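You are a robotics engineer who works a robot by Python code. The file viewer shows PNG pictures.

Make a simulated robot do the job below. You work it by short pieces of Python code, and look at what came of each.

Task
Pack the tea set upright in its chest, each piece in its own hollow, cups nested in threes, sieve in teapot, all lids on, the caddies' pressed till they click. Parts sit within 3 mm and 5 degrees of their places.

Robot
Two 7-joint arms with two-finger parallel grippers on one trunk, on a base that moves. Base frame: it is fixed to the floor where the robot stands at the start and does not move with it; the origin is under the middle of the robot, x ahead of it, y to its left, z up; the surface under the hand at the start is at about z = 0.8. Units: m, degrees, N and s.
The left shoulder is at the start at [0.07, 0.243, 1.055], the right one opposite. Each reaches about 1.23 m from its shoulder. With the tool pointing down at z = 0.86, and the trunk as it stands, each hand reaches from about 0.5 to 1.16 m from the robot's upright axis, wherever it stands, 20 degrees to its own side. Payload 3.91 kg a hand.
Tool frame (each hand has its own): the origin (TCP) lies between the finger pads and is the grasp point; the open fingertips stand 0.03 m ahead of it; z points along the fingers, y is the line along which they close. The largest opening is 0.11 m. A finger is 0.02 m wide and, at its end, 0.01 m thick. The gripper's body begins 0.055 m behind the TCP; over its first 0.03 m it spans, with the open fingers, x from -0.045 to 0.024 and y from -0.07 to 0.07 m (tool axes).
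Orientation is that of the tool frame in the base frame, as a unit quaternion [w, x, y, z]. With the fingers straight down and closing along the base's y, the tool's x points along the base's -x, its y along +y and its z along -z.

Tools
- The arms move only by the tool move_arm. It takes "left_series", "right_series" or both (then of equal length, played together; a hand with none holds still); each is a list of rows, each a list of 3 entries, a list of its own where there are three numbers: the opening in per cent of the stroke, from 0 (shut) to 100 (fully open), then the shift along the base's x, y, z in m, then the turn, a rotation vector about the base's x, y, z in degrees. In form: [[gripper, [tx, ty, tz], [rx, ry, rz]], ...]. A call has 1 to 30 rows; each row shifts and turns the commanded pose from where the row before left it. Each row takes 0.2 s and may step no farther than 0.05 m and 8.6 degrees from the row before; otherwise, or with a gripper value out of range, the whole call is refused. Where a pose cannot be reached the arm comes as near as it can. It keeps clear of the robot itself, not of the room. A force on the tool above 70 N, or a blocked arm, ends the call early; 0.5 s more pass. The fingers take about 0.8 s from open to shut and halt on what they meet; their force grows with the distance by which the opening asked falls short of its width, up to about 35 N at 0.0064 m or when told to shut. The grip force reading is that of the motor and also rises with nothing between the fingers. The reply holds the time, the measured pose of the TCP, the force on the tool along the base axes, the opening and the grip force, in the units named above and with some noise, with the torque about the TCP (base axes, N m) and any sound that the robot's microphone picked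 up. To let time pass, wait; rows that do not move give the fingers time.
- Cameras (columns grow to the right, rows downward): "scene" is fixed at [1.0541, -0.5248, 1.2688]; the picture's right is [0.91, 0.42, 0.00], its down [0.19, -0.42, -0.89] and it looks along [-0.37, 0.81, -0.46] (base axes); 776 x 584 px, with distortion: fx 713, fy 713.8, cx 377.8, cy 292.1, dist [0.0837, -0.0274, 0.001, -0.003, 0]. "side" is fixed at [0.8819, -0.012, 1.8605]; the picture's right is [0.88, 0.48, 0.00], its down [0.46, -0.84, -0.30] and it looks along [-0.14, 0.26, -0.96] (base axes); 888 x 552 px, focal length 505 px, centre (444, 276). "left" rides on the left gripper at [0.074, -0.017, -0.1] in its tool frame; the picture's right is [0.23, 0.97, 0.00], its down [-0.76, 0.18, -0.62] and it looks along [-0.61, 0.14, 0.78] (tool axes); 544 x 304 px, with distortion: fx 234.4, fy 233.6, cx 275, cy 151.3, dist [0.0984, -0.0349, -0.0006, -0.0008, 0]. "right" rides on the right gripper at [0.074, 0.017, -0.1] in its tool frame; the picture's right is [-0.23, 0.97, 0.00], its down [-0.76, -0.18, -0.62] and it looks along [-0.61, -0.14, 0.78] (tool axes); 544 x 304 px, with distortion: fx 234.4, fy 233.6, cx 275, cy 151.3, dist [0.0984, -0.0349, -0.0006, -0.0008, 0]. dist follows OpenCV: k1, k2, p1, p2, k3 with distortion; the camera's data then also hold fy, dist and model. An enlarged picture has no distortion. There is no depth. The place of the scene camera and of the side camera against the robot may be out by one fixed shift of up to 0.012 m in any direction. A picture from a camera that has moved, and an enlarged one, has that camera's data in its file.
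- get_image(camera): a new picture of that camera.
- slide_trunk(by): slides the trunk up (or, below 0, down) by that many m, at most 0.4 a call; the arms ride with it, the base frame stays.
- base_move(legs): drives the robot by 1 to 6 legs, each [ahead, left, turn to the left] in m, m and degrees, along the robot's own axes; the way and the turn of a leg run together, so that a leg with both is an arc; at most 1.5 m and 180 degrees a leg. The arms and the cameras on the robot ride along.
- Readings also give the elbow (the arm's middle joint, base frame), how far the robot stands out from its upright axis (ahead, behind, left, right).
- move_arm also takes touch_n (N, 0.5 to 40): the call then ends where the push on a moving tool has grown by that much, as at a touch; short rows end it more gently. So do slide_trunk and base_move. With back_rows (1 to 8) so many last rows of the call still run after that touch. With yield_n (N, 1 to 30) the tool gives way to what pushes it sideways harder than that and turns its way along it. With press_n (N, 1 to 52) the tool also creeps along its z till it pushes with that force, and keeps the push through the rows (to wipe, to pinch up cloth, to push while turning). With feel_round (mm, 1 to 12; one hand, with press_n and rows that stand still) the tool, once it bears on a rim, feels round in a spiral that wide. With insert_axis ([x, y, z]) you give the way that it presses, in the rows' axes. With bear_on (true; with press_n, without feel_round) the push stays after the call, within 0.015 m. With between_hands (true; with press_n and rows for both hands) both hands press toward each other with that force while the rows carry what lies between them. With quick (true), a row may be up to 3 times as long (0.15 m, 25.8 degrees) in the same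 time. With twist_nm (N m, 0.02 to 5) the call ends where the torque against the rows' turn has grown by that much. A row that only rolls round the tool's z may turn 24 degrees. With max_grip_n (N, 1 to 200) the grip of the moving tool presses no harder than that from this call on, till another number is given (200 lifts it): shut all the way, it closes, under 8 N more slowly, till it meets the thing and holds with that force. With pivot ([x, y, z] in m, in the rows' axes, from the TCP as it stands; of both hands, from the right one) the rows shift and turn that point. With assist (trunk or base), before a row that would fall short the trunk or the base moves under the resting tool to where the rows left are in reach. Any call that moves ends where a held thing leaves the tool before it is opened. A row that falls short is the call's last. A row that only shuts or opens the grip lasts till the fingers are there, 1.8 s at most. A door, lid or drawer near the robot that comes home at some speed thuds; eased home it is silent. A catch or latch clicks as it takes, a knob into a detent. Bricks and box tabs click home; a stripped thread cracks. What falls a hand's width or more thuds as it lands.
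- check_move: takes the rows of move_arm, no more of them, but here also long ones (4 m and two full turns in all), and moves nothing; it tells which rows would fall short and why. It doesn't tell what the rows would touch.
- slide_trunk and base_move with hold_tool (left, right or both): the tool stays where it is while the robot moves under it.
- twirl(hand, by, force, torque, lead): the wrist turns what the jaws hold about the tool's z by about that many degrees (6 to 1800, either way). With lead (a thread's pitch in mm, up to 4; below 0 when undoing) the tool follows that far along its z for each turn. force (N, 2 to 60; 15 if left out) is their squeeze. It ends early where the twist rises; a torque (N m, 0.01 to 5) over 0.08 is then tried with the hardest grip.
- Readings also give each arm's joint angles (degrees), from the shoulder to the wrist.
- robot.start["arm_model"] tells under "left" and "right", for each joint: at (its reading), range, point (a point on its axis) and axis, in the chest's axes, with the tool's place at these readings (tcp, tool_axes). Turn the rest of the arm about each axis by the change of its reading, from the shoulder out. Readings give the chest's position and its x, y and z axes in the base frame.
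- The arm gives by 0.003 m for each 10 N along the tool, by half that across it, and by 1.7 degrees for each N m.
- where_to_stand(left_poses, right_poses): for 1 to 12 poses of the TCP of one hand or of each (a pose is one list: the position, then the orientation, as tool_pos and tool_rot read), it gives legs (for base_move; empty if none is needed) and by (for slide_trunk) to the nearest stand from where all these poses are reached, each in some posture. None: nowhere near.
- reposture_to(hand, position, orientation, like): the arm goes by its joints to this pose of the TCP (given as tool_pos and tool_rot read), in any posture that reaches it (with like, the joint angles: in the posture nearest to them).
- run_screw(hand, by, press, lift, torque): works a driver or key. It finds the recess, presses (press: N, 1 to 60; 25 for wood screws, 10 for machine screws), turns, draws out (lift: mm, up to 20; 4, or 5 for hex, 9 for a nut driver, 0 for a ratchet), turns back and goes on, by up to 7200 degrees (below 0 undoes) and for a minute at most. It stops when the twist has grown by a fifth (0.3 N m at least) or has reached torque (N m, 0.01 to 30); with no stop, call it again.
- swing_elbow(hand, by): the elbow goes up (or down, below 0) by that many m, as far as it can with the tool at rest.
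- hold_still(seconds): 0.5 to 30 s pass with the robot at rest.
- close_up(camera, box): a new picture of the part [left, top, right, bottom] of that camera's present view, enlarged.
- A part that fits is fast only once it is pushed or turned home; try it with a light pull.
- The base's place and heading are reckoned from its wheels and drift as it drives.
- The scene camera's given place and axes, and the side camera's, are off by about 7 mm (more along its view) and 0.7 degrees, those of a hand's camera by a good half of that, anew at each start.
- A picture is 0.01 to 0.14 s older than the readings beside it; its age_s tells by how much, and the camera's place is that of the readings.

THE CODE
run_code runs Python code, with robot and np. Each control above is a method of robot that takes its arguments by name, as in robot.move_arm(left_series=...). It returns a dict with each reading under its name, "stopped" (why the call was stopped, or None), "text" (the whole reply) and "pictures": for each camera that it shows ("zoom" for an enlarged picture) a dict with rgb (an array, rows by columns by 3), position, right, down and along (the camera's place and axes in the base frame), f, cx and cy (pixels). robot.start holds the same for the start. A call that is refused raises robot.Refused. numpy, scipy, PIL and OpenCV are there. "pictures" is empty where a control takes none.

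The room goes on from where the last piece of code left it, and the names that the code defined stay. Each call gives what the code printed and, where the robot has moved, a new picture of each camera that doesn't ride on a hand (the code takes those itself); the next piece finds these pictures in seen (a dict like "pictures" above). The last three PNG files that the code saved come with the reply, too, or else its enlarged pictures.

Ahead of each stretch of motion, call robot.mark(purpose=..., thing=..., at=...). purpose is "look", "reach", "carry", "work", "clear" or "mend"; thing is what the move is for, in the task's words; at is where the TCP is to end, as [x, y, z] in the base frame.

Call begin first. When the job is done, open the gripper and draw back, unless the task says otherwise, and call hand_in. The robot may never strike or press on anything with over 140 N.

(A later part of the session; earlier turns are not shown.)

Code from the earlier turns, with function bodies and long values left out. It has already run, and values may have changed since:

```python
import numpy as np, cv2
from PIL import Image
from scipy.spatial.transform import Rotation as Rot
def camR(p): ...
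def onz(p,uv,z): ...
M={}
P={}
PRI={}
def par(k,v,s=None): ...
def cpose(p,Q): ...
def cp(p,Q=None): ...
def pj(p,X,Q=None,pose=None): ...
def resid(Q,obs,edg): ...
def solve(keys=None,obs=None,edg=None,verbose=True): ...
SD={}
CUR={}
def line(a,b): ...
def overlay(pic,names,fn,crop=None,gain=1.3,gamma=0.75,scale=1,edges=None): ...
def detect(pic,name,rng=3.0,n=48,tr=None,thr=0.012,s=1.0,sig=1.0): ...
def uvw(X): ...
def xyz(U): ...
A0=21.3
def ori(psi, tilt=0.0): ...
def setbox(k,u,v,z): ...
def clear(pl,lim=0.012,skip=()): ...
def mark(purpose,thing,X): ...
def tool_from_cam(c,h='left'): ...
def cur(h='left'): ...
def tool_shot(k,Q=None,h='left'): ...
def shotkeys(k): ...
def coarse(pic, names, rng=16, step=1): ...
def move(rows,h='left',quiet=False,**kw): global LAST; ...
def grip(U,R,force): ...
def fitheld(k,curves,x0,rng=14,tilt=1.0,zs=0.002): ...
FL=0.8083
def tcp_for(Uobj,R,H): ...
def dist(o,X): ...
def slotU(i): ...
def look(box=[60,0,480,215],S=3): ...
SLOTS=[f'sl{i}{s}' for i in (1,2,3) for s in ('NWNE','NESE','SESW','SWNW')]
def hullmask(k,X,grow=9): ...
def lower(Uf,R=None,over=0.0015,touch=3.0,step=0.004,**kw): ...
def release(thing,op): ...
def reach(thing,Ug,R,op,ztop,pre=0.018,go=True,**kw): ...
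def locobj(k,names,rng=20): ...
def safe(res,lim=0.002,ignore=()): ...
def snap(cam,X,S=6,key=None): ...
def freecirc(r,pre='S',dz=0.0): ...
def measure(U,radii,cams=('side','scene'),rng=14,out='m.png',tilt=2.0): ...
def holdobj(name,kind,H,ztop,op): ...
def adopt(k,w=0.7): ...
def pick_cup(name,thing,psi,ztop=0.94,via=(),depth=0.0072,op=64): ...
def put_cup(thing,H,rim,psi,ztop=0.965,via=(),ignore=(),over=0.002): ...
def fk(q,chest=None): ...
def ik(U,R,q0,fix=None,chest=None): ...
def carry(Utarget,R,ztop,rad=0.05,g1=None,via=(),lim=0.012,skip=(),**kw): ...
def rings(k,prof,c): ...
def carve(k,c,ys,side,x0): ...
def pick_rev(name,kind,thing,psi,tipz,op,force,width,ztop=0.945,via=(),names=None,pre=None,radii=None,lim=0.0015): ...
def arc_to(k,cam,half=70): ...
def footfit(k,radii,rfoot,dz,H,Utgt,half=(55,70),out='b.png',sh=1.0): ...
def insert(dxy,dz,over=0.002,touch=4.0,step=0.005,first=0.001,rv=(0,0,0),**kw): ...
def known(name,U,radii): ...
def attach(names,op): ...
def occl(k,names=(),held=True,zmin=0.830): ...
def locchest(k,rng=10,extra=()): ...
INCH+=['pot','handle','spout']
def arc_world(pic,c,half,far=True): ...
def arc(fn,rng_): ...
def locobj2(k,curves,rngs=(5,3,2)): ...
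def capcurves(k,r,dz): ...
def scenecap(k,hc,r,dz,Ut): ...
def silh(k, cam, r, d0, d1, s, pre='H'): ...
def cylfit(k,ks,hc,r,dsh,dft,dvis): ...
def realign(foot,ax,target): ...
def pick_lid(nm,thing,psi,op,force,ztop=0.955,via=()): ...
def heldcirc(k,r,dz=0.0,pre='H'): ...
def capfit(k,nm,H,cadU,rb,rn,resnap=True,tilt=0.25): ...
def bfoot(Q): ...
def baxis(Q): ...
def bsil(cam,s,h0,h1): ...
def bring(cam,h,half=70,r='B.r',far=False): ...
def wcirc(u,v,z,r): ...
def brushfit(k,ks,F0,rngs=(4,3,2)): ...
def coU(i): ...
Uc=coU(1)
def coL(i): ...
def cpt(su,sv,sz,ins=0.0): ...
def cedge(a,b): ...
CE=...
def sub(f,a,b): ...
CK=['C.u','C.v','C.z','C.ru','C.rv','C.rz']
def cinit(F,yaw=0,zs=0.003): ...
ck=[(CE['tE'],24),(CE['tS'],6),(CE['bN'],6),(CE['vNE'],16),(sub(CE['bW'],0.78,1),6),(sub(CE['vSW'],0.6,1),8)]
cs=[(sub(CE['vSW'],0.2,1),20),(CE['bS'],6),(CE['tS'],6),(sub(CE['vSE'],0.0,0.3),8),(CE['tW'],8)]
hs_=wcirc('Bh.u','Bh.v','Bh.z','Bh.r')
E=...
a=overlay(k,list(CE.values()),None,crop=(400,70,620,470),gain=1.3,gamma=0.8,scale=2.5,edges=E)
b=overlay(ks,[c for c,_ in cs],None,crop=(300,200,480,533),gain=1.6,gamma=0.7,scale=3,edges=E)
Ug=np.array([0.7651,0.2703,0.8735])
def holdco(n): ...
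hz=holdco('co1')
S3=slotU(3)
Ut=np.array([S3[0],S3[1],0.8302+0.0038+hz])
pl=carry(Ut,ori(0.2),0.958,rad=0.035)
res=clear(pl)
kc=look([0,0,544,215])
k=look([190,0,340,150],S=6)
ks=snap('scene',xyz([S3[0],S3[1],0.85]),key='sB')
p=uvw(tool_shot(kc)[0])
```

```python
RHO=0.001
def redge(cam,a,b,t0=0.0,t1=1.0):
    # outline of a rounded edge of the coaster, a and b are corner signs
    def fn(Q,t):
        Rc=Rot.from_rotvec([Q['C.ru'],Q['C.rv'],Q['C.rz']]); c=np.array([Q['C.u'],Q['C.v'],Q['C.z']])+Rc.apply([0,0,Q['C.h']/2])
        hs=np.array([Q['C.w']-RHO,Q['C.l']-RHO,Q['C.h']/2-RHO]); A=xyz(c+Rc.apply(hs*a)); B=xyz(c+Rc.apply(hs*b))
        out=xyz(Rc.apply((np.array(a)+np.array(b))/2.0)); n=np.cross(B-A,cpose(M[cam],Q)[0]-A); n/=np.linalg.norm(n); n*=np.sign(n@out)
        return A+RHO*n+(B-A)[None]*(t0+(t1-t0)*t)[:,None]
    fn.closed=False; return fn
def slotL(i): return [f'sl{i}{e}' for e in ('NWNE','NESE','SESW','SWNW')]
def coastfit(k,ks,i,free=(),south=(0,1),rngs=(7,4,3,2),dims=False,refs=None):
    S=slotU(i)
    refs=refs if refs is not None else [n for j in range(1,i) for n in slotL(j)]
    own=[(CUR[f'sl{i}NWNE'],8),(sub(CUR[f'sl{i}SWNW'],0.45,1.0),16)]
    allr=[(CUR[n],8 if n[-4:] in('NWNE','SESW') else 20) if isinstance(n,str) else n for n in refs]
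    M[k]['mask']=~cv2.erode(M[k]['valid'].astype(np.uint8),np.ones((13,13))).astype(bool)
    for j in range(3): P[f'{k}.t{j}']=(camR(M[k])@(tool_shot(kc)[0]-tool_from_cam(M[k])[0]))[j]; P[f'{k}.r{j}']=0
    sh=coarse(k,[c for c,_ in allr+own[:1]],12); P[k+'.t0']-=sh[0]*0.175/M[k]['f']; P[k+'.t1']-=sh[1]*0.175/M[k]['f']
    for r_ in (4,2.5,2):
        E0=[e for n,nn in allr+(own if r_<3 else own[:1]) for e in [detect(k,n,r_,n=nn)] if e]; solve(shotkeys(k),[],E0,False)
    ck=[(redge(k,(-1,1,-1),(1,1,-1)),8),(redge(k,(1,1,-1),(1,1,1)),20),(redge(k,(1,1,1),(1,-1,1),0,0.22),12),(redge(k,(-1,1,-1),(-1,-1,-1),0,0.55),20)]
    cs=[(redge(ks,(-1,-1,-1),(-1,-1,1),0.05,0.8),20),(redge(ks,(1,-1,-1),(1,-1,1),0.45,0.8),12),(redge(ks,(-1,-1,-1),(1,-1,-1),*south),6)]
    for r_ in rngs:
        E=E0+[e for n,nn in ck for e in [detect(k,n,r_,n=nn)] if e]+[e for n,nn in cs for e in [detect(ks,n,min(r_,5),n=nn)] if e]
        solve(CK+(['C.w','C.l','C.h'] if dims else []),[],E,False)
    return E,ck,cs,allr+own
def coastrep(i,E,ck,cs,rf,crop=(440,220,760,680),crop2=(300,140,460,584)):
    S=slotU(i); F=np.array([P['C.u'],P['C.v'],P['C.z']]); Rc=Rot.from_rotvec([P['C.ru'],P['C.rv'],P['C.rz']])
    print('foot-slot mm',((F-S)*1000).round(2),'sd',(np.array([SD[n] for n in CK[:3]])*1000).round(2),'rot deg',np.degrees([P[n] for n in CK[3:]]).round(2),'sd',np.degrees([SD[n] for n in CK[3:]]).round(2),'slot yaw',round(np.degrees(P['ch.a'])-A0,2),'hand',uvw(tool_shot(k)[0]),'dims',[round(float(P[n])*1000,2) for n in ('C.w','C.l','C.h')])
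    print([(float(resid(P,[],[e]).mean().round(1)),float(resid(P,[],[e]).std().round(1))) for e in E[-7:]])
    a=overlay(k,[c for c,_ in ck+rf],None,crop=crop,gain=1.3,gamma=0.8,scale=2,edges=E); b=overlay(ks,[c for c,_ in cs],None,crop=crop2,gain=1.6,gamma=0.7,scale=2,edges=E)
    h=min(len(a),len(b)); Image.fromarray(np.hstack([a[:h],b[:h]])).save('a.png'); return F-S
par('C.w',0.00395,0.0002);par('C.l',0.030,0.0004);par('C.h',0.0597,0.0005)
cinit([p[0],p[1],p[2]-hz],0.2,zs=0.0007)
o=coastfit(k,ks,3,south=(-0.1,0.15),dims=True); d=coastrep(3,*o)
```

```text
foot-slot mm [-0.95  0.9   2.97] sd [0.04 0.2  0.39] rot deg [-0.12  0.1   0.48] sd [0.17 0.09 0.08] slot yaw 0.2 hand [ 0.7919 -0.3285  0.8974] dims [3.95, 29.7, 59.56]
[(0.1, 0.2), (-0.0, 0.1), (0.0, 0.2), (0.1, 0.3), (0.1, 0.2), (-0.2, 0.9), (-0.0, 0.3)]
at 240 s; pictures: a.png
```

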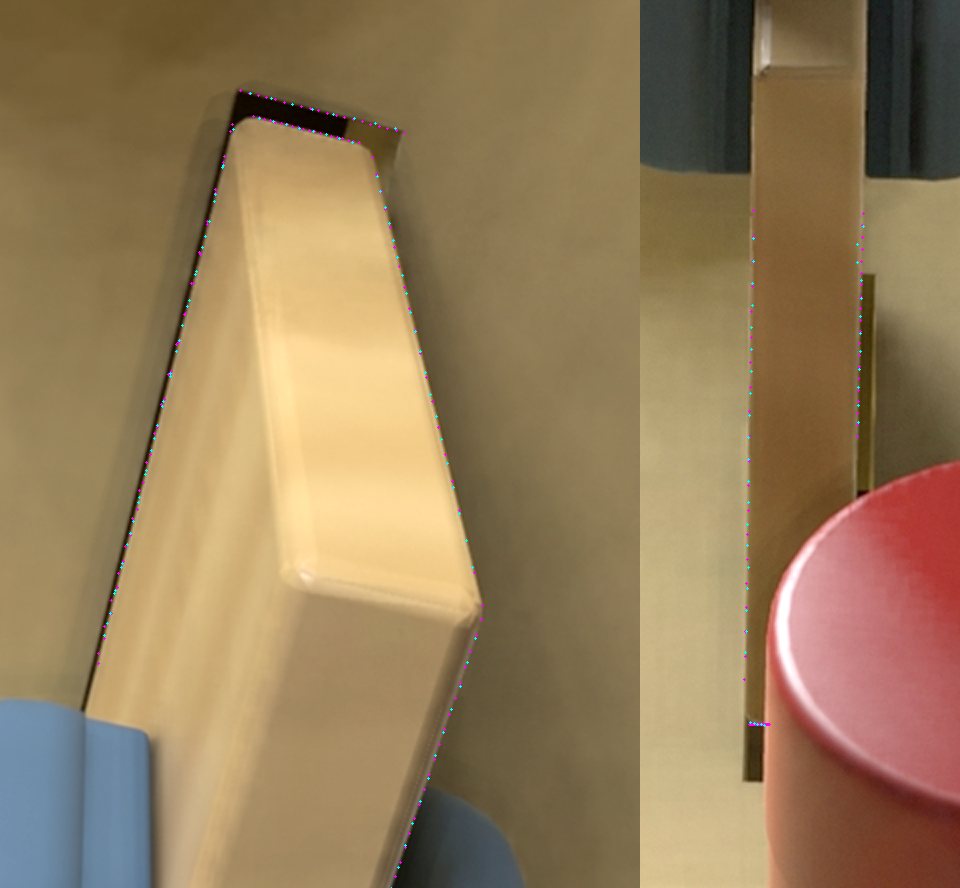

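```python
adopt(kc,0.9)
r=insert((0.00095,-0.0009),0.003+0.0219,over=0.002,touch=4,step=0.004,first=0.0003,rv=(0,0,-0.25))
ks=snap('scene',xyz([S3[0],S3[1],0.85]),key='sB'); Image.fromarray(overlay(ks,SLOTS,None,gain=1.6,gamma=0.7)).save('b.png')
```

```text
t=241.4 stop=stopped in row 5 (left hand): the force on the tool changed by as much as was asked; the commanded pose now lies on the row's line, as far along as the tool got uvz=[ 0.79   -0.3298  0.8936] meas-want=[-3.  -0.5 22.3] psi=0.21 tilt=[0.09 0.2 ] F=[1.0, -0.2, -0.4] open=0.0071 grip=27.2 j=[86.9, 21.2, -80.7, 84.3, 85.7, -97.6, -6.0]
   | stopped in row 5 (left hand): the force on the tool changed by as much as was asked; the commanded pose now lies on the row's line, as far along as the tool got
at 241 s; pictures: scene, side, b.png
```

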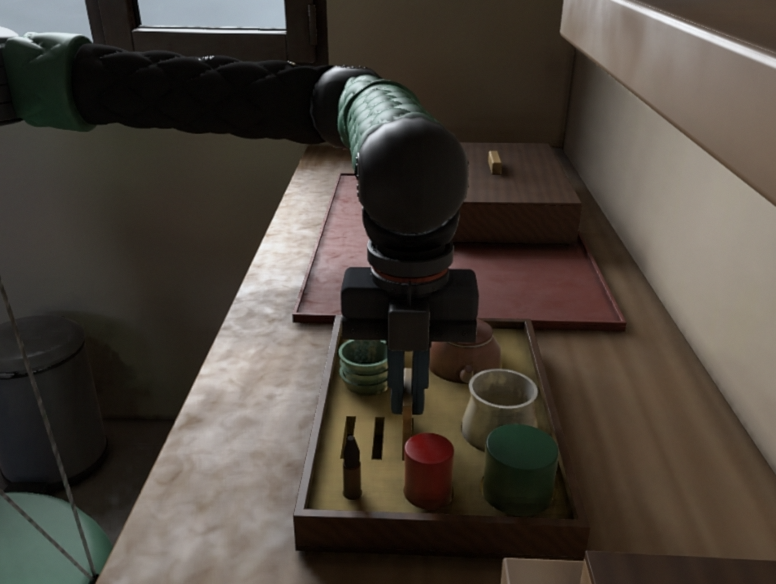

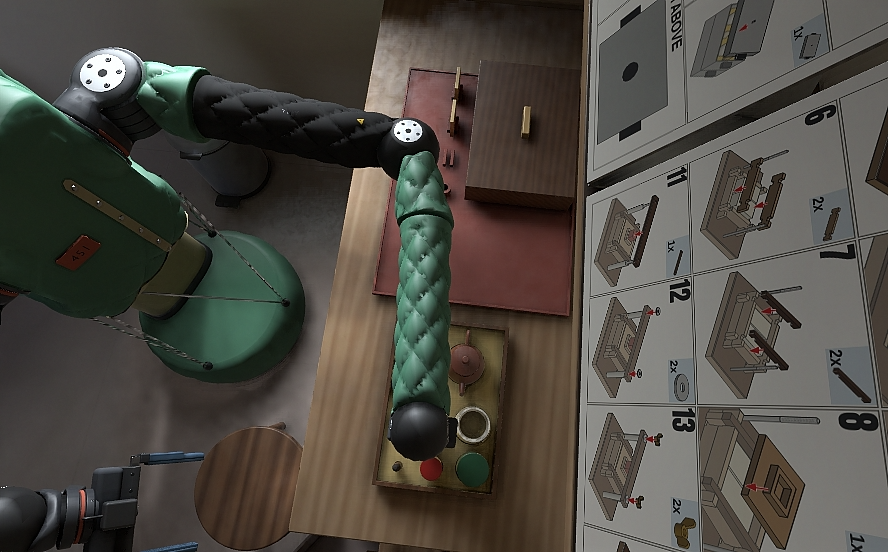

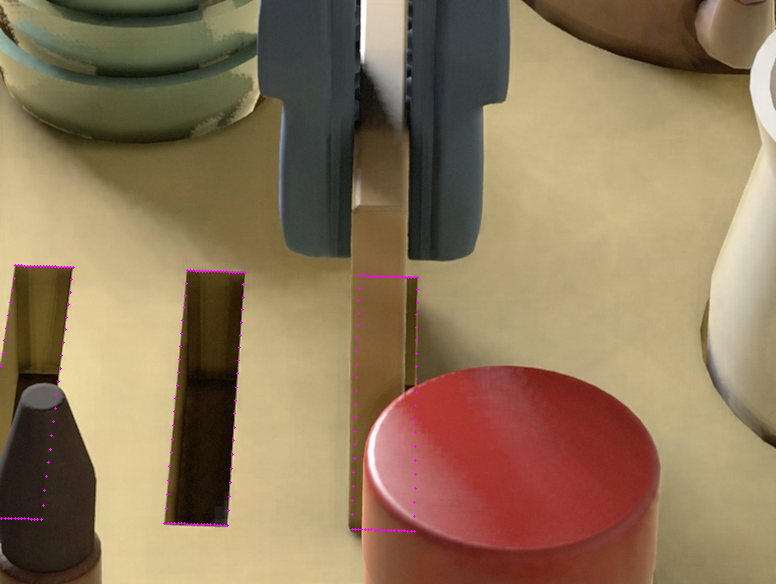

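```python
def coastlook(i,south=(0,1),**kw):
    global kc,k,ks
    S=slotU(i); kc=look([0,0,544,215]); locchest(kc)
    k=look([190,0,340,150],S=6); ks=snap('scene',xyz([S[0],S[1],0.85]),key='sB')
    p=uvw(tool_shot(kc)[0]); cinit([p[0]+COFF[0],p[1]+COFF[1],p[2]+COFF[2]],0.3,zs=0.0007)
    o=coastfit(k,ks,i,south=south,**kw); return o
COFF=np.array([P['C.u'],P['C.v'],P['C.z']])-uvw(tool_shot(k)[0]); print(COFF)
o=coastlook(3,south=(-0.1,0.2)); d=coastrep(3,*o)
```

```text
[-0.0002  0.     -0.0642]
L73 hand [ 0.7915 -0.3308  0.8943] vs est mm [ 1.4 -1.   0.7] rms 0.53 238 sd [0.17 0.17 0.07]
foot-slot mm [-1.28 -1.52 -0.56] sd [0.02 0.04 0.07] rot deg [ 0.14 -0.03  0.27] sd [0.09 0.03 0.04] slot yaw 0.2 hand [ 0.7914 -0.331   0.8941] dims [3.95, 29.7, 59.56]
[(-0.1, 0.0), (0.1, 0.1), (-0.0, 0.1), (-0.0, 0.3), (-0.0, 0.2), (0.1, 0.1), (-0.0, 0.3)]
at 241 s; pictures: a.png
```

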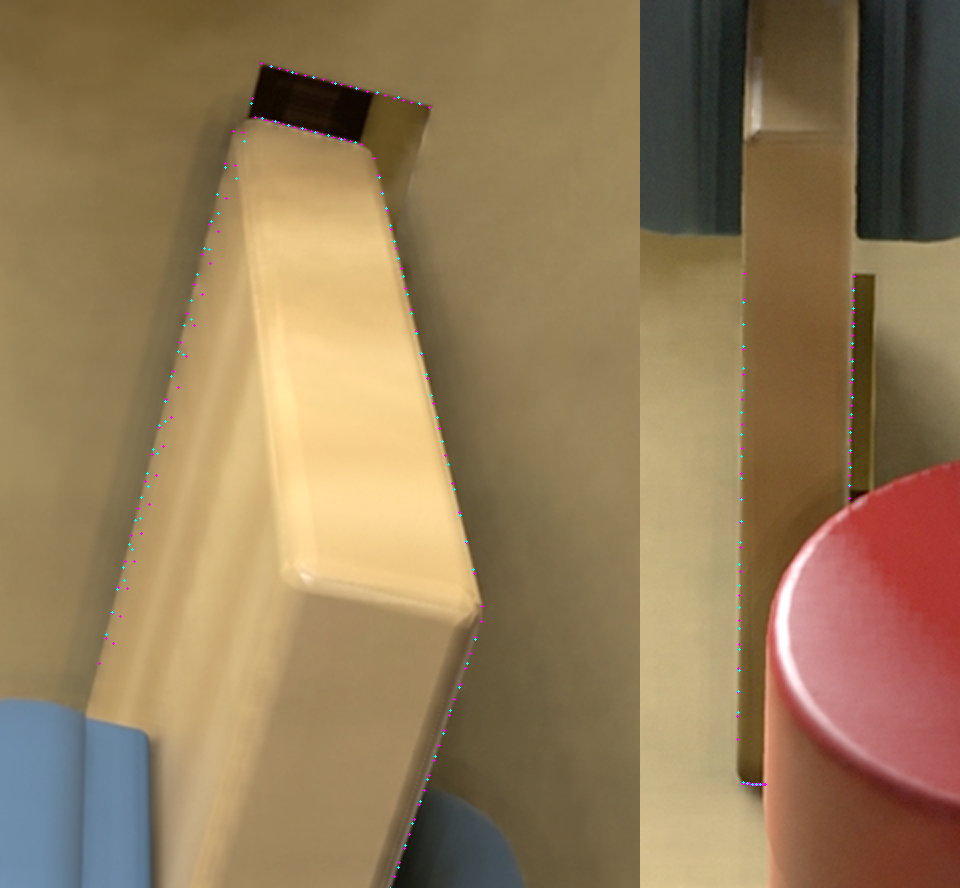

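```python
adopt(kc,0.9)
r=insert((0.00135,0.0015),0.0213,over=0.002,touch=4,step=0.004,first=-0.0002)
ks=snap('scene',xyz([S3[0],S3[1],0.85]),key='sB'); Image.fromarray(overlay(ks,SLOTS,None,gain=1.6,gamma=0.7)).save('b.png')
```

```text
t=243.7 stop=stopped in row 7 (left hand): the force on the tool changed by as much as was asked; the commanded pose now lies on the row's line, as far along as the tool got uvz=[ 0.7926 -0.3299  0.872 ] meas-want=[-0.  -0.7  1. ] psi=0.22 tilt=[0.14 0.25] F=[0.7, 0.0, 0.0] open=0.0071 grip=27.5 j=[85.5, 21.3, -81.0, 84.2, 84.6, -96.7, -6.3]
   | stopped in row 7 (left hand): the force on the tool changed by as much as was asked; the commanded pose now lies on the row's line, as far along as the tool got
at 244 s; pictures: scene, side, b.png
```

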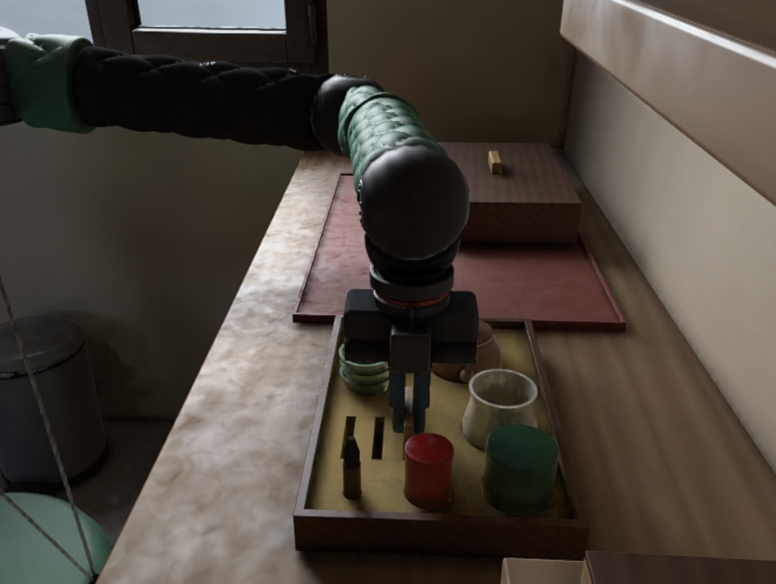

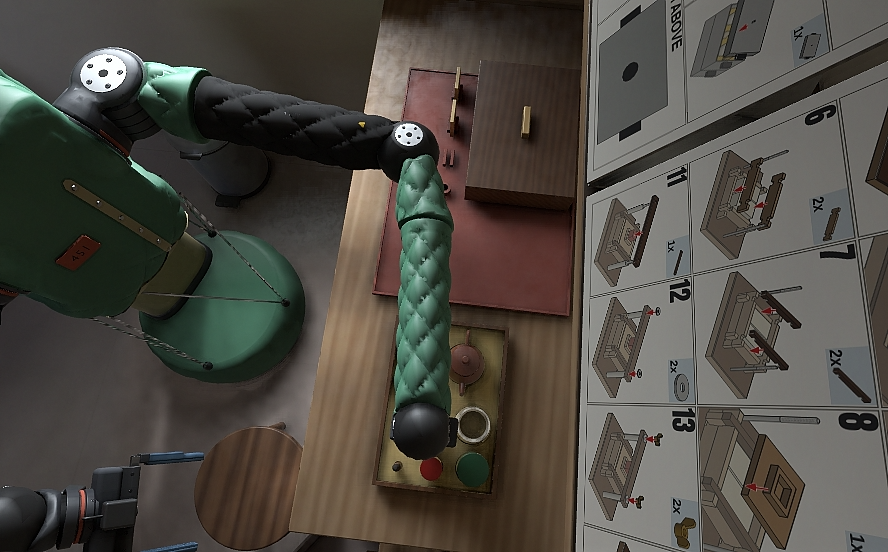

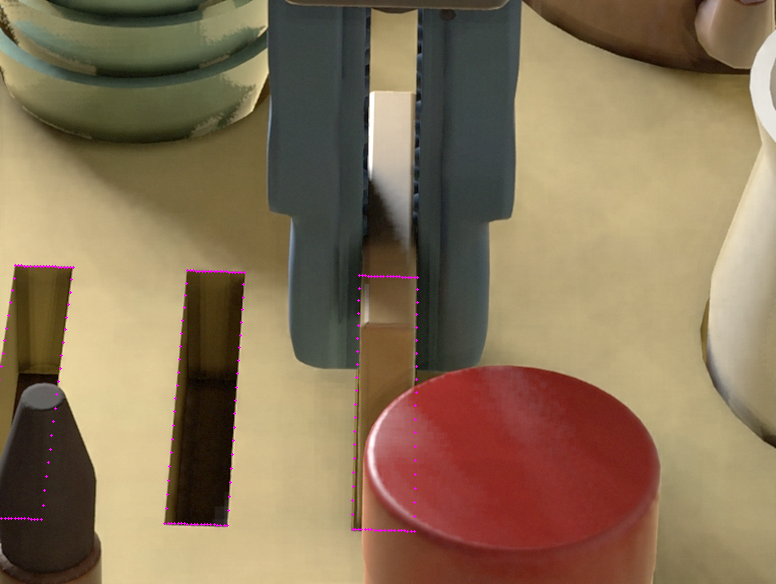

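```python
def placed(n,S): setbox(n,(S[0]-0.004,S[0]+0.004),(S[1]-0.03,S[1]+0.03),(FL,FL+0.0595)); INCH.append(n)
release('coaster',15); placed('co1',S3)
Uc=coU(2); Ug=np.array([Uc[0],Uc[1],0.8735])
pl=reach('coaster',Ug,ori(-0.05),24,0.930,pre=0.030,go=False,rad=0.03,gwin=(0.08,0.2))
res=clear(pl); safe(res,0.002,ignore=('co1',))
print(uvw(pl['ps']).round(3)[[0,1,2,3,4,5,-5,-4,-3,-2,-1]])
mark('reach','coaster',xyz(Ug)); move(pl['rows'])
def coastpre(i):
    global k,ks
    Uc=coU(i); k=look([130,0,420,200],S=4); ks=snap('scene',xyz([Uc[0],Uc[1],0.85]),key='sB'); cinit([Uc[0],Uc[1],FL],0,zs=0.0002)
    ck=[(redge(k,(-1,1,-1),(1,1,-1)),8),(redge(k,(1,1,-1),(1,1,1)),20),(redge(k,(1,1,1),(1,-1,1),0,0.8),20),(redge(k,(-1,-1,1),(1,-1,1)),8),(redge(k,(-1,1,-1),(-1,-1,-1),0,0.17),6)]
    cs=[(redge(ks,(-1,-1,-1),(-1,-1,1),0.3,0.95),20),(redge(ks,(-1,-1,1),(-1,1,1)),10),(redge(ks,(-1,-1,-1),(1,-1,-1)),6)]
    sh=coarse(k,[c for c,_ in ck],30,step=2); P[k+'.t0']-=sh[0]*0.16/M[k]['f']; P[k+'.t1']-=sh[1]*0.16/M[k]['f']
    PRI['C.u']=(Uc[0],0.0005);PRI['C.v']=(Uc[1],0.0003);PRI['C.ru']=(0,0.002)
    for r_ in (6,4,2.5):
        E=[e for n,nn in ck for e in [detect(k,n,r_,n=nn)] if e]+[e for n,nn in cs for e in [detect(ks,n,min(r_,3),n=nn)] if e]+[e for e in [detect(k,'lidSWNW',r_,n=60,s=3)] if e]
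        solve(shotkeys(k)+CK,[],E,False)
    F=np.array([P[n] for n in CK[:3]]); print('coaster',F,'rot',np.degrees([P[n] for n in CK[3:]]).round(2),'hand',uvw(tool_shot(k)[0]),'vs est',(uvw(tool_shot(k)[0]-cur()[0])*1000).round(1),[(float(resid(P,[],[e]).mean().round(1)),float(resid(P,[],[e]).std().round(1))) for e in E])
    a=overlay(k,[c for c,_ in ck],None,gain=1.3,gamma=0.8,edges=E)[:700,250:850]; b=overlay(ks,[c for c,_ in cs],None,crop=(250,130,530,480),gain=1.6,gamma=0.7,scale=2,edges=E)
    Image.fromarray(np.hstack([a,b])).save('a.png'); return F
F=coastpre(2)
```

```text
t=244.4 stop=None uvz=[ 0.7927 -0.3299  0.872 ] meas-want=[0.2 0.3 0.3] psi=0.19 tilt=[0.07 0.25] F=[-0.1, 0.3, -0.4] open=0.0169 grip=0.0 j=[85.5, 21.3, -81.0, 84.2, 84.6, -96.7, -6.3]
21 rows; near: hand-co1 4.1@1, hand-co2 10.6@21
[[ 0.793 -0.33   0.872]
 [ 0.793 -0.33   0.878]
 [ 0.793 -0.33   0.897]
 [ 0.792 -0.32   0.924]
 [ 0.791 -0.279  0.93 ]
 [ 0.789 -0.234  0.93 ]
 [ 0.767  0.308  0.93 ]
 [ 0.766  0.337  0.93 ]
 [ 0.766  0.356  0.92 ]
 [ 0.765  0.36   0.908]
 [ 0.765  0.36   0.904]]
t=249.6 stop=None uvz=[0.7654 0.3598 0.9033] meas-want=[ 0.4 -2.  -0.8] psi=-0.23 tilt=[-0.11 -0.  ] F=[-0.2, -0.4, 0.3] open=0.026 grip=0.1 j=[75.7, 89.6, -70.5, 114.0, 92.0, -94.6, -44.5]
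coaster [0.7649 0.3602 0.808 ] rot [ 0.07  0.09 -0.14] hand [0.766  0.3577 0.9023] vs est [ 0.6 -2.1 -1. ] [(-0.1, 0.1), (0.0, 0.2), (0.0, 0.3), (0.1, 0.4), (-0.1, 0.1), (-0.1, 1.3), (0.3, 1.3), (0.5, 0.9), (0.1, 0.3)]
at 250 s; pictures: scene, side, a.png
```

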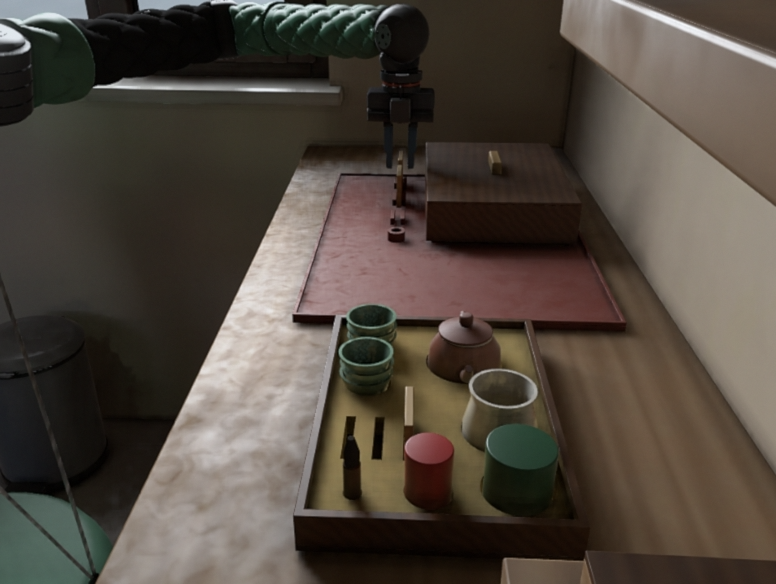

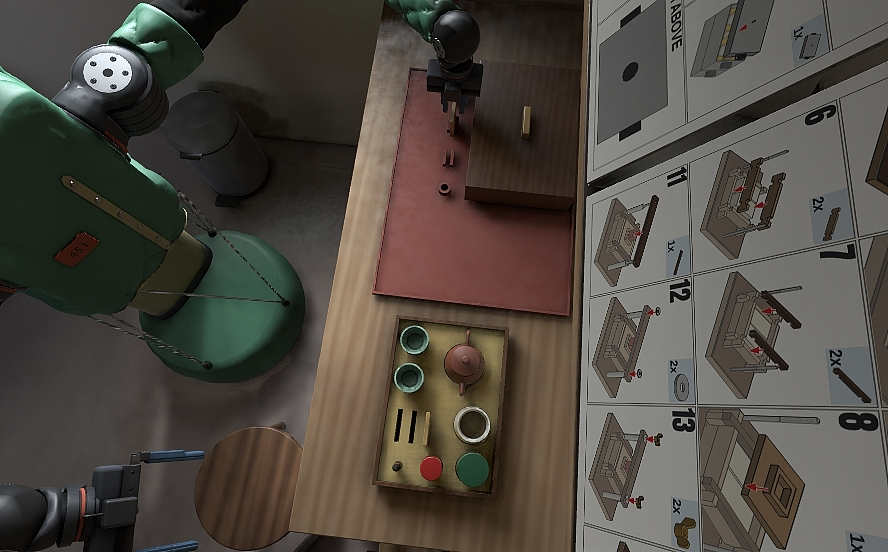

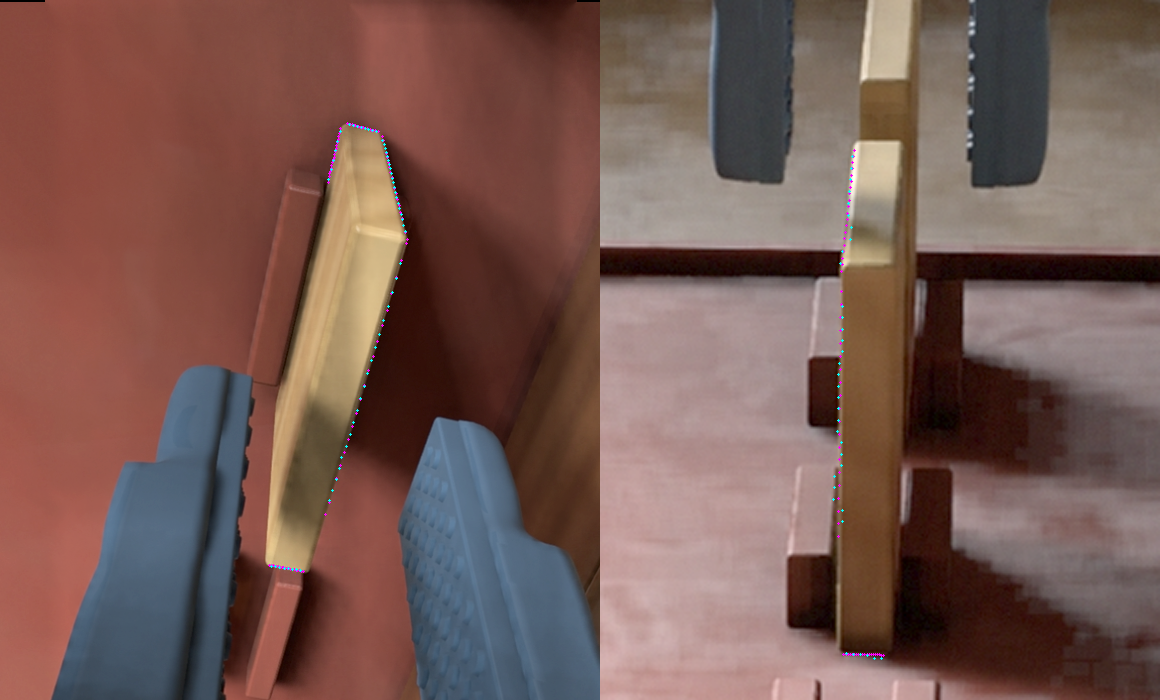

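```python
adopt(k,0.85)
Ug=np.array([F[0]+0.0002,F[1],0.8735]); mark('reach','coaster',xyz(Ug))
r=grip(Ug,ori(0.0),25)
assert 0.006<r['left_opening']<0.0085 and r['stopped'] is None
hz=holdco('co2'); S2=slotU(2); print(S2,hz)
Ut=np.array([S2[0],S2[1],0.8302+0.0035+hz])
pl=carry(Ut,ori(0.1),0.958,rad=0.035)
res=clear(pl); safe(res,0.002,ignore=('cos2','tray'))
mark('carry','coaster',xyz([S2[0],S2[1],FL+hz])); move(pl['rows'])
COFF=np.array([0,0,-hz])
o=coastlook(2,rngs=(12,7,4,3,2)); d=coastrep(2,*o,crop2=(300,140,480,584))
```

```text
5 rows; near: 
t=252.0 stop=None uvz=[0.7651 0.3607 0.8741] meas-want=[0.1 1.9 2.3] psi=-0.22 tilt=[-0.24 -0.12] F=[0.8, -0.9, 0.2] open=0.0067 grip=26.4 j=[73.6, 90.2, -71.6, 114.0, 90.9, -91.6, -45.1]
[ 0.7646 -0.3295  0.8302] 0.06577101959422516
23 rows; near: held-cos2 -5.9@1, held-tray 1.6@1, held-foam 2.9@23, hand-co1 9.6@23
t=257.7 stop=None uvz=[ 0.7652 -0.3257  0.9002] meas-want=[0.6 3.7 0.7] psi=-0.29 tilt=[-0.15 -0.01] F=[-0.1, 0.0, -0.4] open=0.0067 grip=26.9 j=[86.3, 21.9, -79.3, 88.1, 86.0, -98.8, -3.5]
L76 hand [ 0.7654 -0.3267  0.9008] vs est mm [ 0.2 -1.   0.6] rms 0.46 186 sd [0.2  0.19 0.1 ]
foot-slot mm [0.06 2.03 2.39] sd [0.02 0.05 0.07] rot deg [ 1.4   0.34 -0.39] sd [0.1  0.03 0.04] slot yaw 0.2 hand [ 0.7654 -0.3269  0.9002] dims [3.95, 29.7, 59.56]
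[(-0.7, 0.6), (0.8, 1.4), (-0.2, 0.3), (-0.5, 0.2), (0.1, 0.2), (-0.6, 0.1), (0.2, 0.1)]
at 258 s; pictures: scene, side, a.png
```

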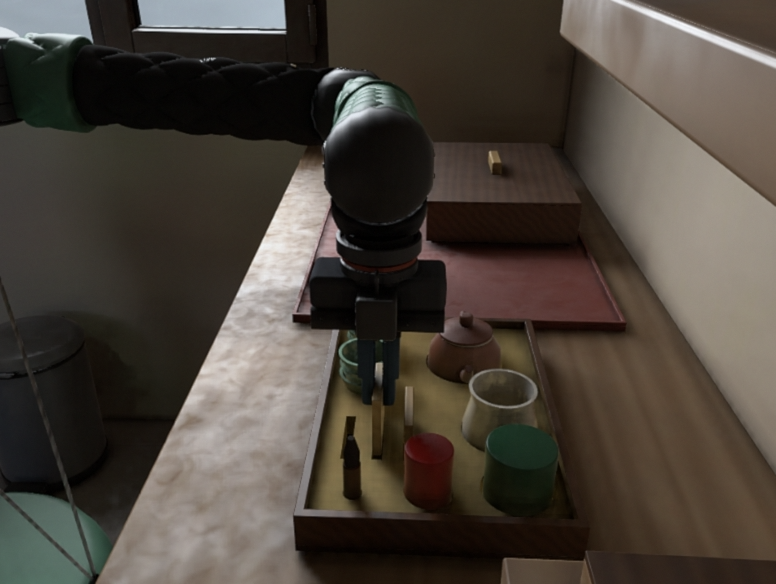

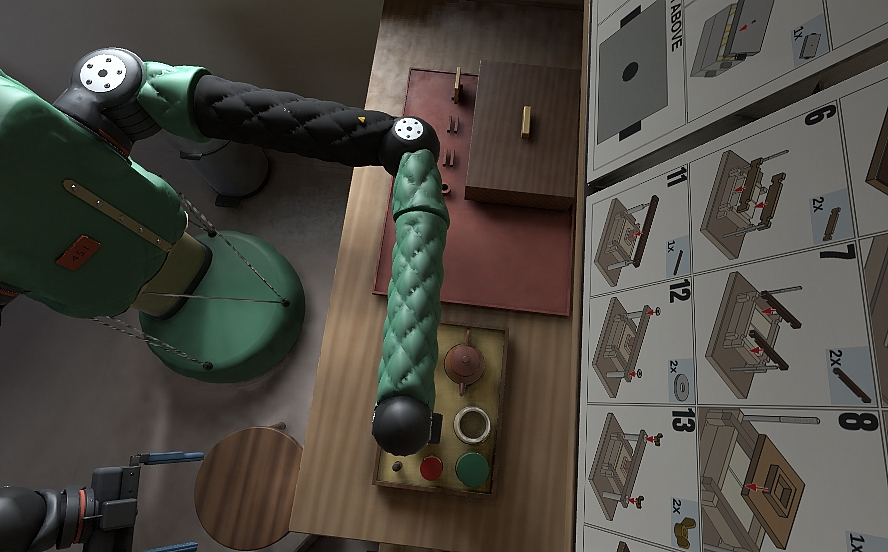

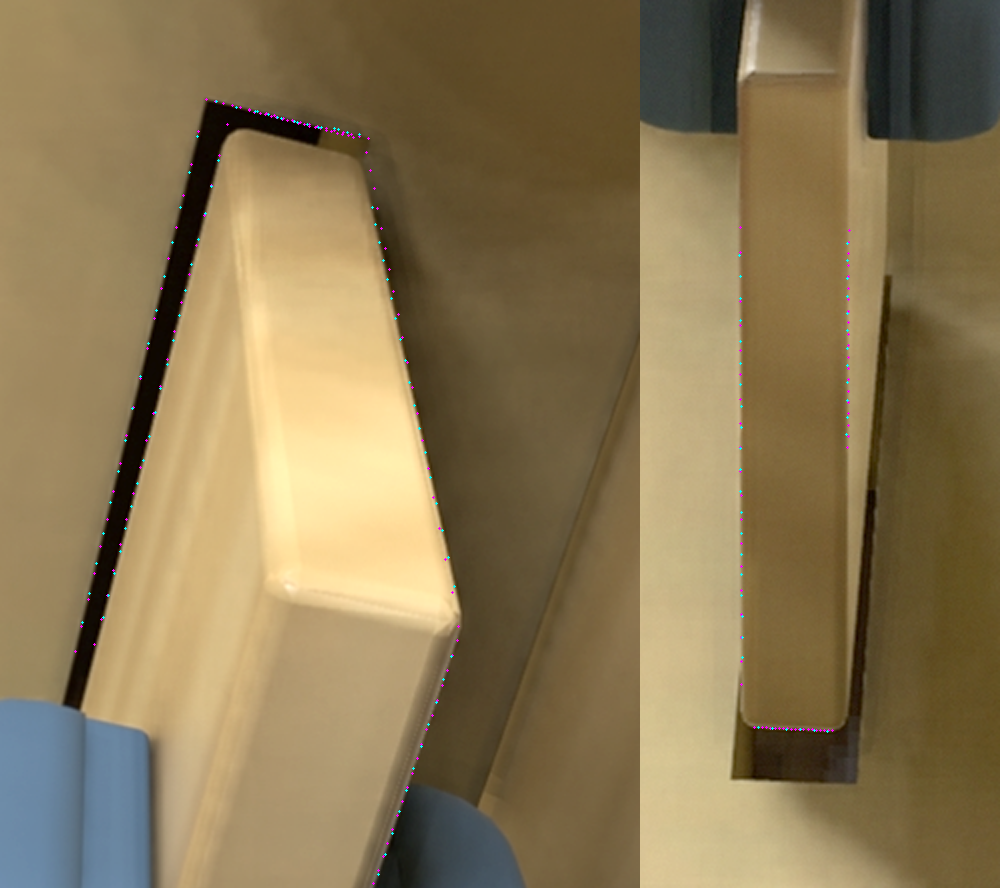

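```python
def coastfit2(i,south=(0,1),**kw):
    p=uvw(tool_shot(k)[0]); cinit([p[0]+COFF[0],p[1]+COFF[1],p[2]+COFF[2]],0.0,zs=0.0015); PRI['C.ru']=(0,0.006)
    ck=[redge(k,(-1,1,-1),(1,1,-1)),redge(k,(1,1,-1),(1,1,1)),redge(k,(1,1,1),(1,-1,1),0,0.22),redge(k,(-1,1,-1),(-1,-1,-1),0,0.55),redge(k,(1,1,-1),(1,1,1),0.6,1),redge(k,(1,1,1),(1,-1,1),0,0.1)]
    sh=coarse(k,ck,24,step=2); X=ck[1](P,np.array([0.5]))[0]; d=uvw(onz(cp(M[k]),pj(M[k],X,P)+sh,X[2])[0]-X); print('coarse',sh,d*1000); P['C.u']+=d[0];P['C.v']+=d[1]
    return coastfit(k,ks,i,south=south,**kw)
o=coastfit2(2,rngs=(6,4,3,2)); d=coastrep(2,*o,crop2=(300,140,480,584))
```

```text
coarse [-10  10] [-0.6335 -1.1034  0.    ]
foot-slot mm [0.03 1.32 4.13] sd [0.04 0.16 0.64] rot deg [-0.11  0.18 -0.23] sd [0.13 0.07 0.11] slot yaw 0.2 hand [ 0.7654 -0.3269  0.9002] dims [3.95, 29.7, 59.56]
[(-0.1, 0.1), (0.1, 0.2), (-0.1, 0.1), (-0.0, 0.0), (0.1, 0.1), (0.3, 0.1), (-0.4, 0.0)]
at 258 s; pictures: a.png
```

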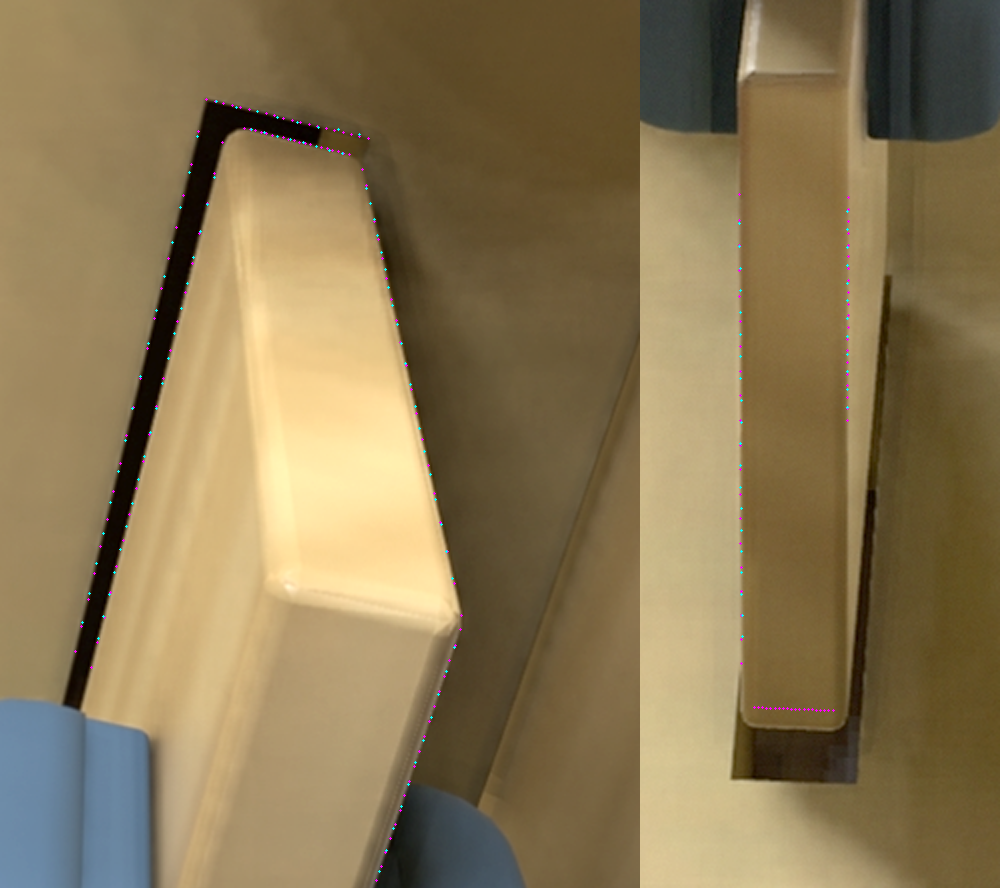

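```python
P['C.z']-=0.0014; P['C.v']-=0.0003
o=coastfit(k,ks,2,rngs=(4,3,2)); d=coastrep(2,*o,crop2=(300,140,480,584))
```

```text
foot-slot mm [0.11 0.96 2.62] sd [0.02 0.04 0.07] rot deg [ 0.13  0.32 -0.47] sd [0.09 0.03 0.03] slot yaw 0.2 hand [ 0.7654 -0.3269  0.9002] dims [3.95, 29.7, 59.56]
[(0.0, 0.2), (-0.1, 0.1), (-0.1, 0.2), (0.1, 0.2), (0.3, 0.2), (-0.5, 0.1), (0.1, 0.1)]
at 258 s; pictures: a.png
```

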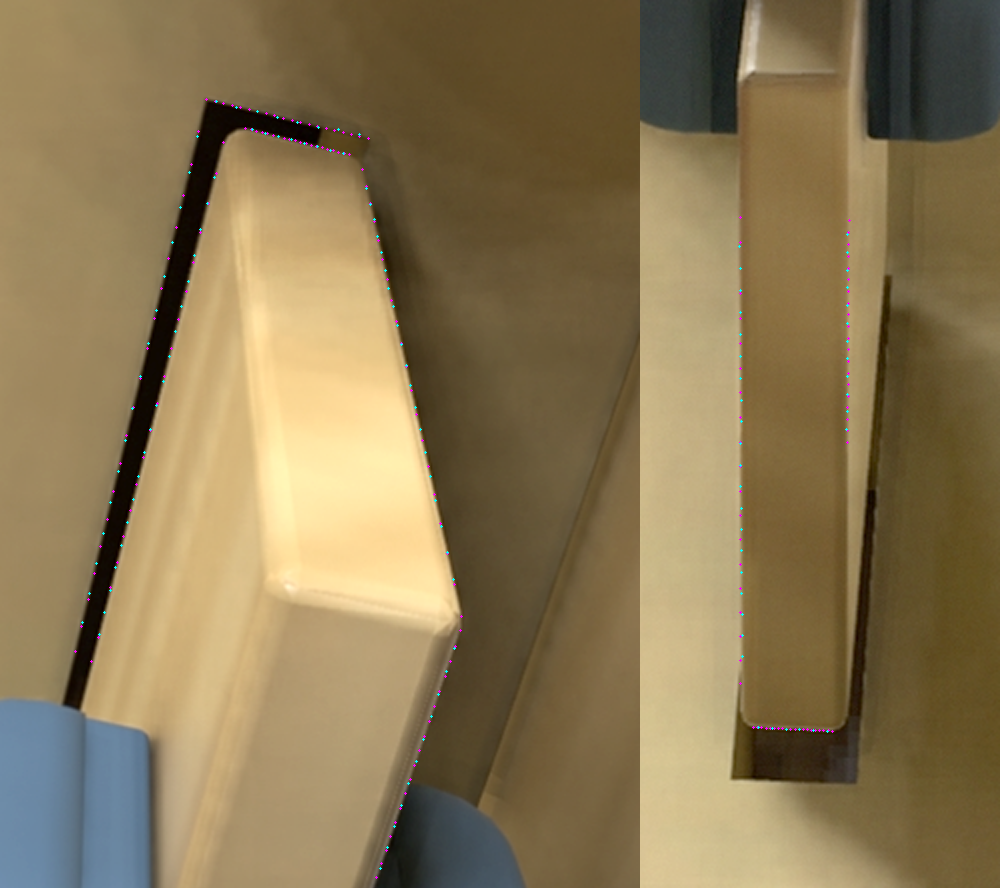

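```python
adopt(kc,0.9)
r=insert((-0.0001,-0.0009),0.0026+0.0219,over=0.002,touch=4,step=0.004,first=0.001,rv=(0,0,0.6))
ks=snap('scene',xyz([S2[0],S2[1],0.85]),key='sB'); Image.fromarray(overlay(ks,SLOTS,None,gain=1.6,gamma=0.7)).save('b.png')
```

```text
t=259.0 stop=stopped in row 4 (left hand): the force on the tool changed by as much as was asked; the commanded pose now lies on the row's line, as far along as the tool got uvz=[ 0.7645 -0.328   0.8958] meas-want=[-0.7 -0.5 21.5] psi=0.52 tilt=[-0.2  0.1] F=[0.3, -0.5, -0.2] open=0.0067 grip=26.5 j=[85.7, 21.8, -79.6, 88.1, 85.5, -98.4, -2.7]
   | stopped in row 4 (left hand): the force on the tool changed by as much as was asked; the commanded pose now lies on the row's line, as far along as the tool got
at 259 s; pictures: scene, side, b.png
```

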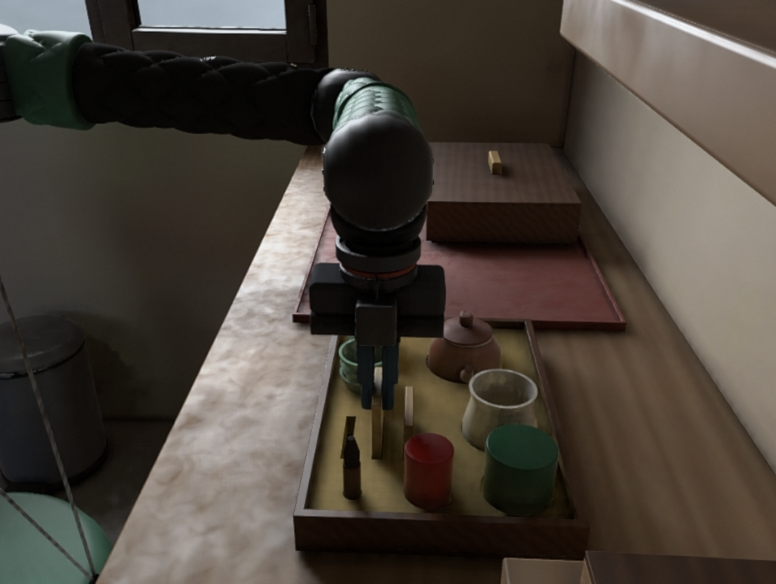

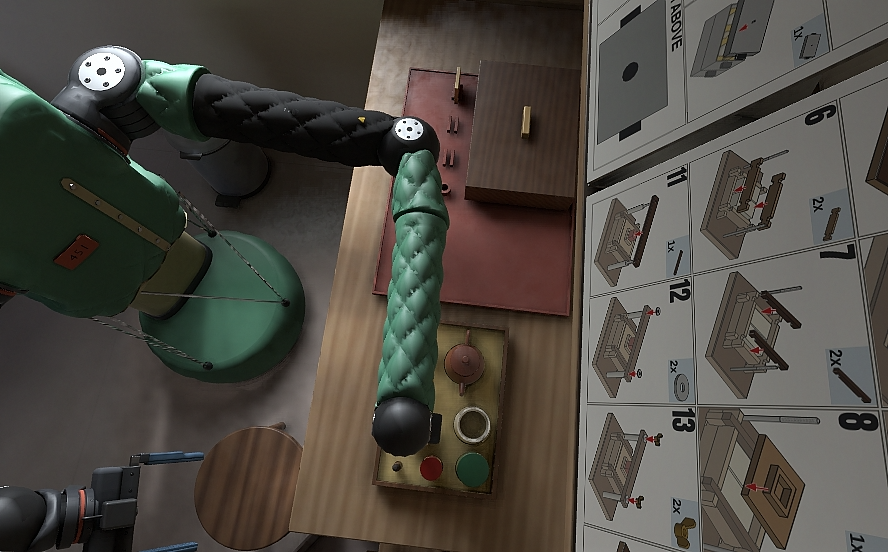

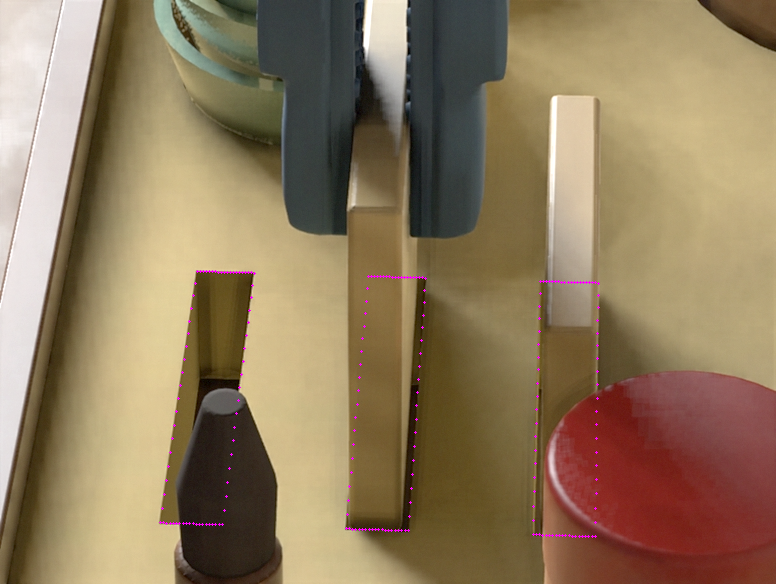

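```python
COFF=np.array([P['C.u'],P['C.v'],P['C.z']])-uvw(tool_shot(k)[0]); print(COFF)
o=coastlook(2,rngs=(5,4,3,2)); d=coastrep(2,*o,crop2=(300,140,480,584))
```

```text
[-0.0006 -0.0016 -0.0674]
L78 hand [ 0.7647 -0.3278  0.8963] vs est mm [0.2 0.2 0.5] rms 0.22 167 sd [0.19 0.19 0.1 ]
foot-slot mm [-0.56  0.18 -1.56] sd [0.02 0.05 0.07] rot deg [0.18 0.18 0.52] sd [0.09 0.03 0.03] slot yaw 0.2 hand [ 0.7646 -0.328   0.8953] dims [3.95, 29.7, 59.56]
[(-0.1, 0.1), (0.1, 0.2), (-0.1, 0.1), (-0.1, 0.1), (0.2, 0.2), (-0.2, 0.0), (0.0, 0.4)]
at 259 s; pictures: a.png
```

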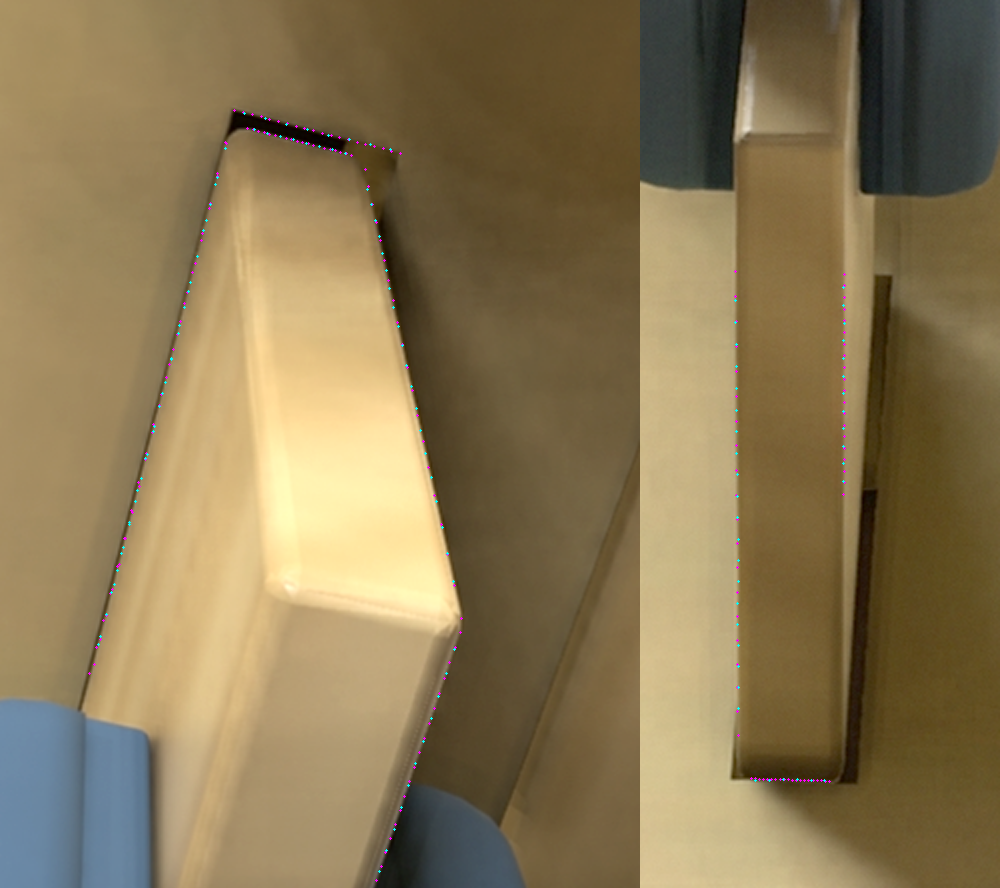

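```python
adopt(kc,0.9)
r=insert((0.0006,-0.0001),0.0204,over=0.002,touch=5,step=0.004,first=0.001,rv=(0,0,-0.25))
ks=snap('scene',xyz([S2[0],S2[1],0.85]),key='sB'); Image.fromarray(overlay(ks,SLOTS,None,gain=1.6,gamma=0.7)).save('b.png')
```

```text
t=261.2 stop=stopped in row 7 (left hand): the force on the tool changed by as much as was asked; the commanded pose now lies on the row's line, as far along as the tool got uvz=[ 0.7643 -0.3269  0.8758] meas-want=[-1.   0.9  1.9] psi=0.48 tilt=[-0.08  0.07] F=[1.7, 0.3, -1.1] open=0.0067 grip=27.1 j=[84.5, 22.0, -80.0, 88.3, 84.3, -97.5, -2.8]
   | stopped in row 7 (left hand): the force on the tool changed by as much as was asked; the commanded pose now lies on the row's line, as far along as the tool got
at 261 s; pictures: scene, side, b.png
```

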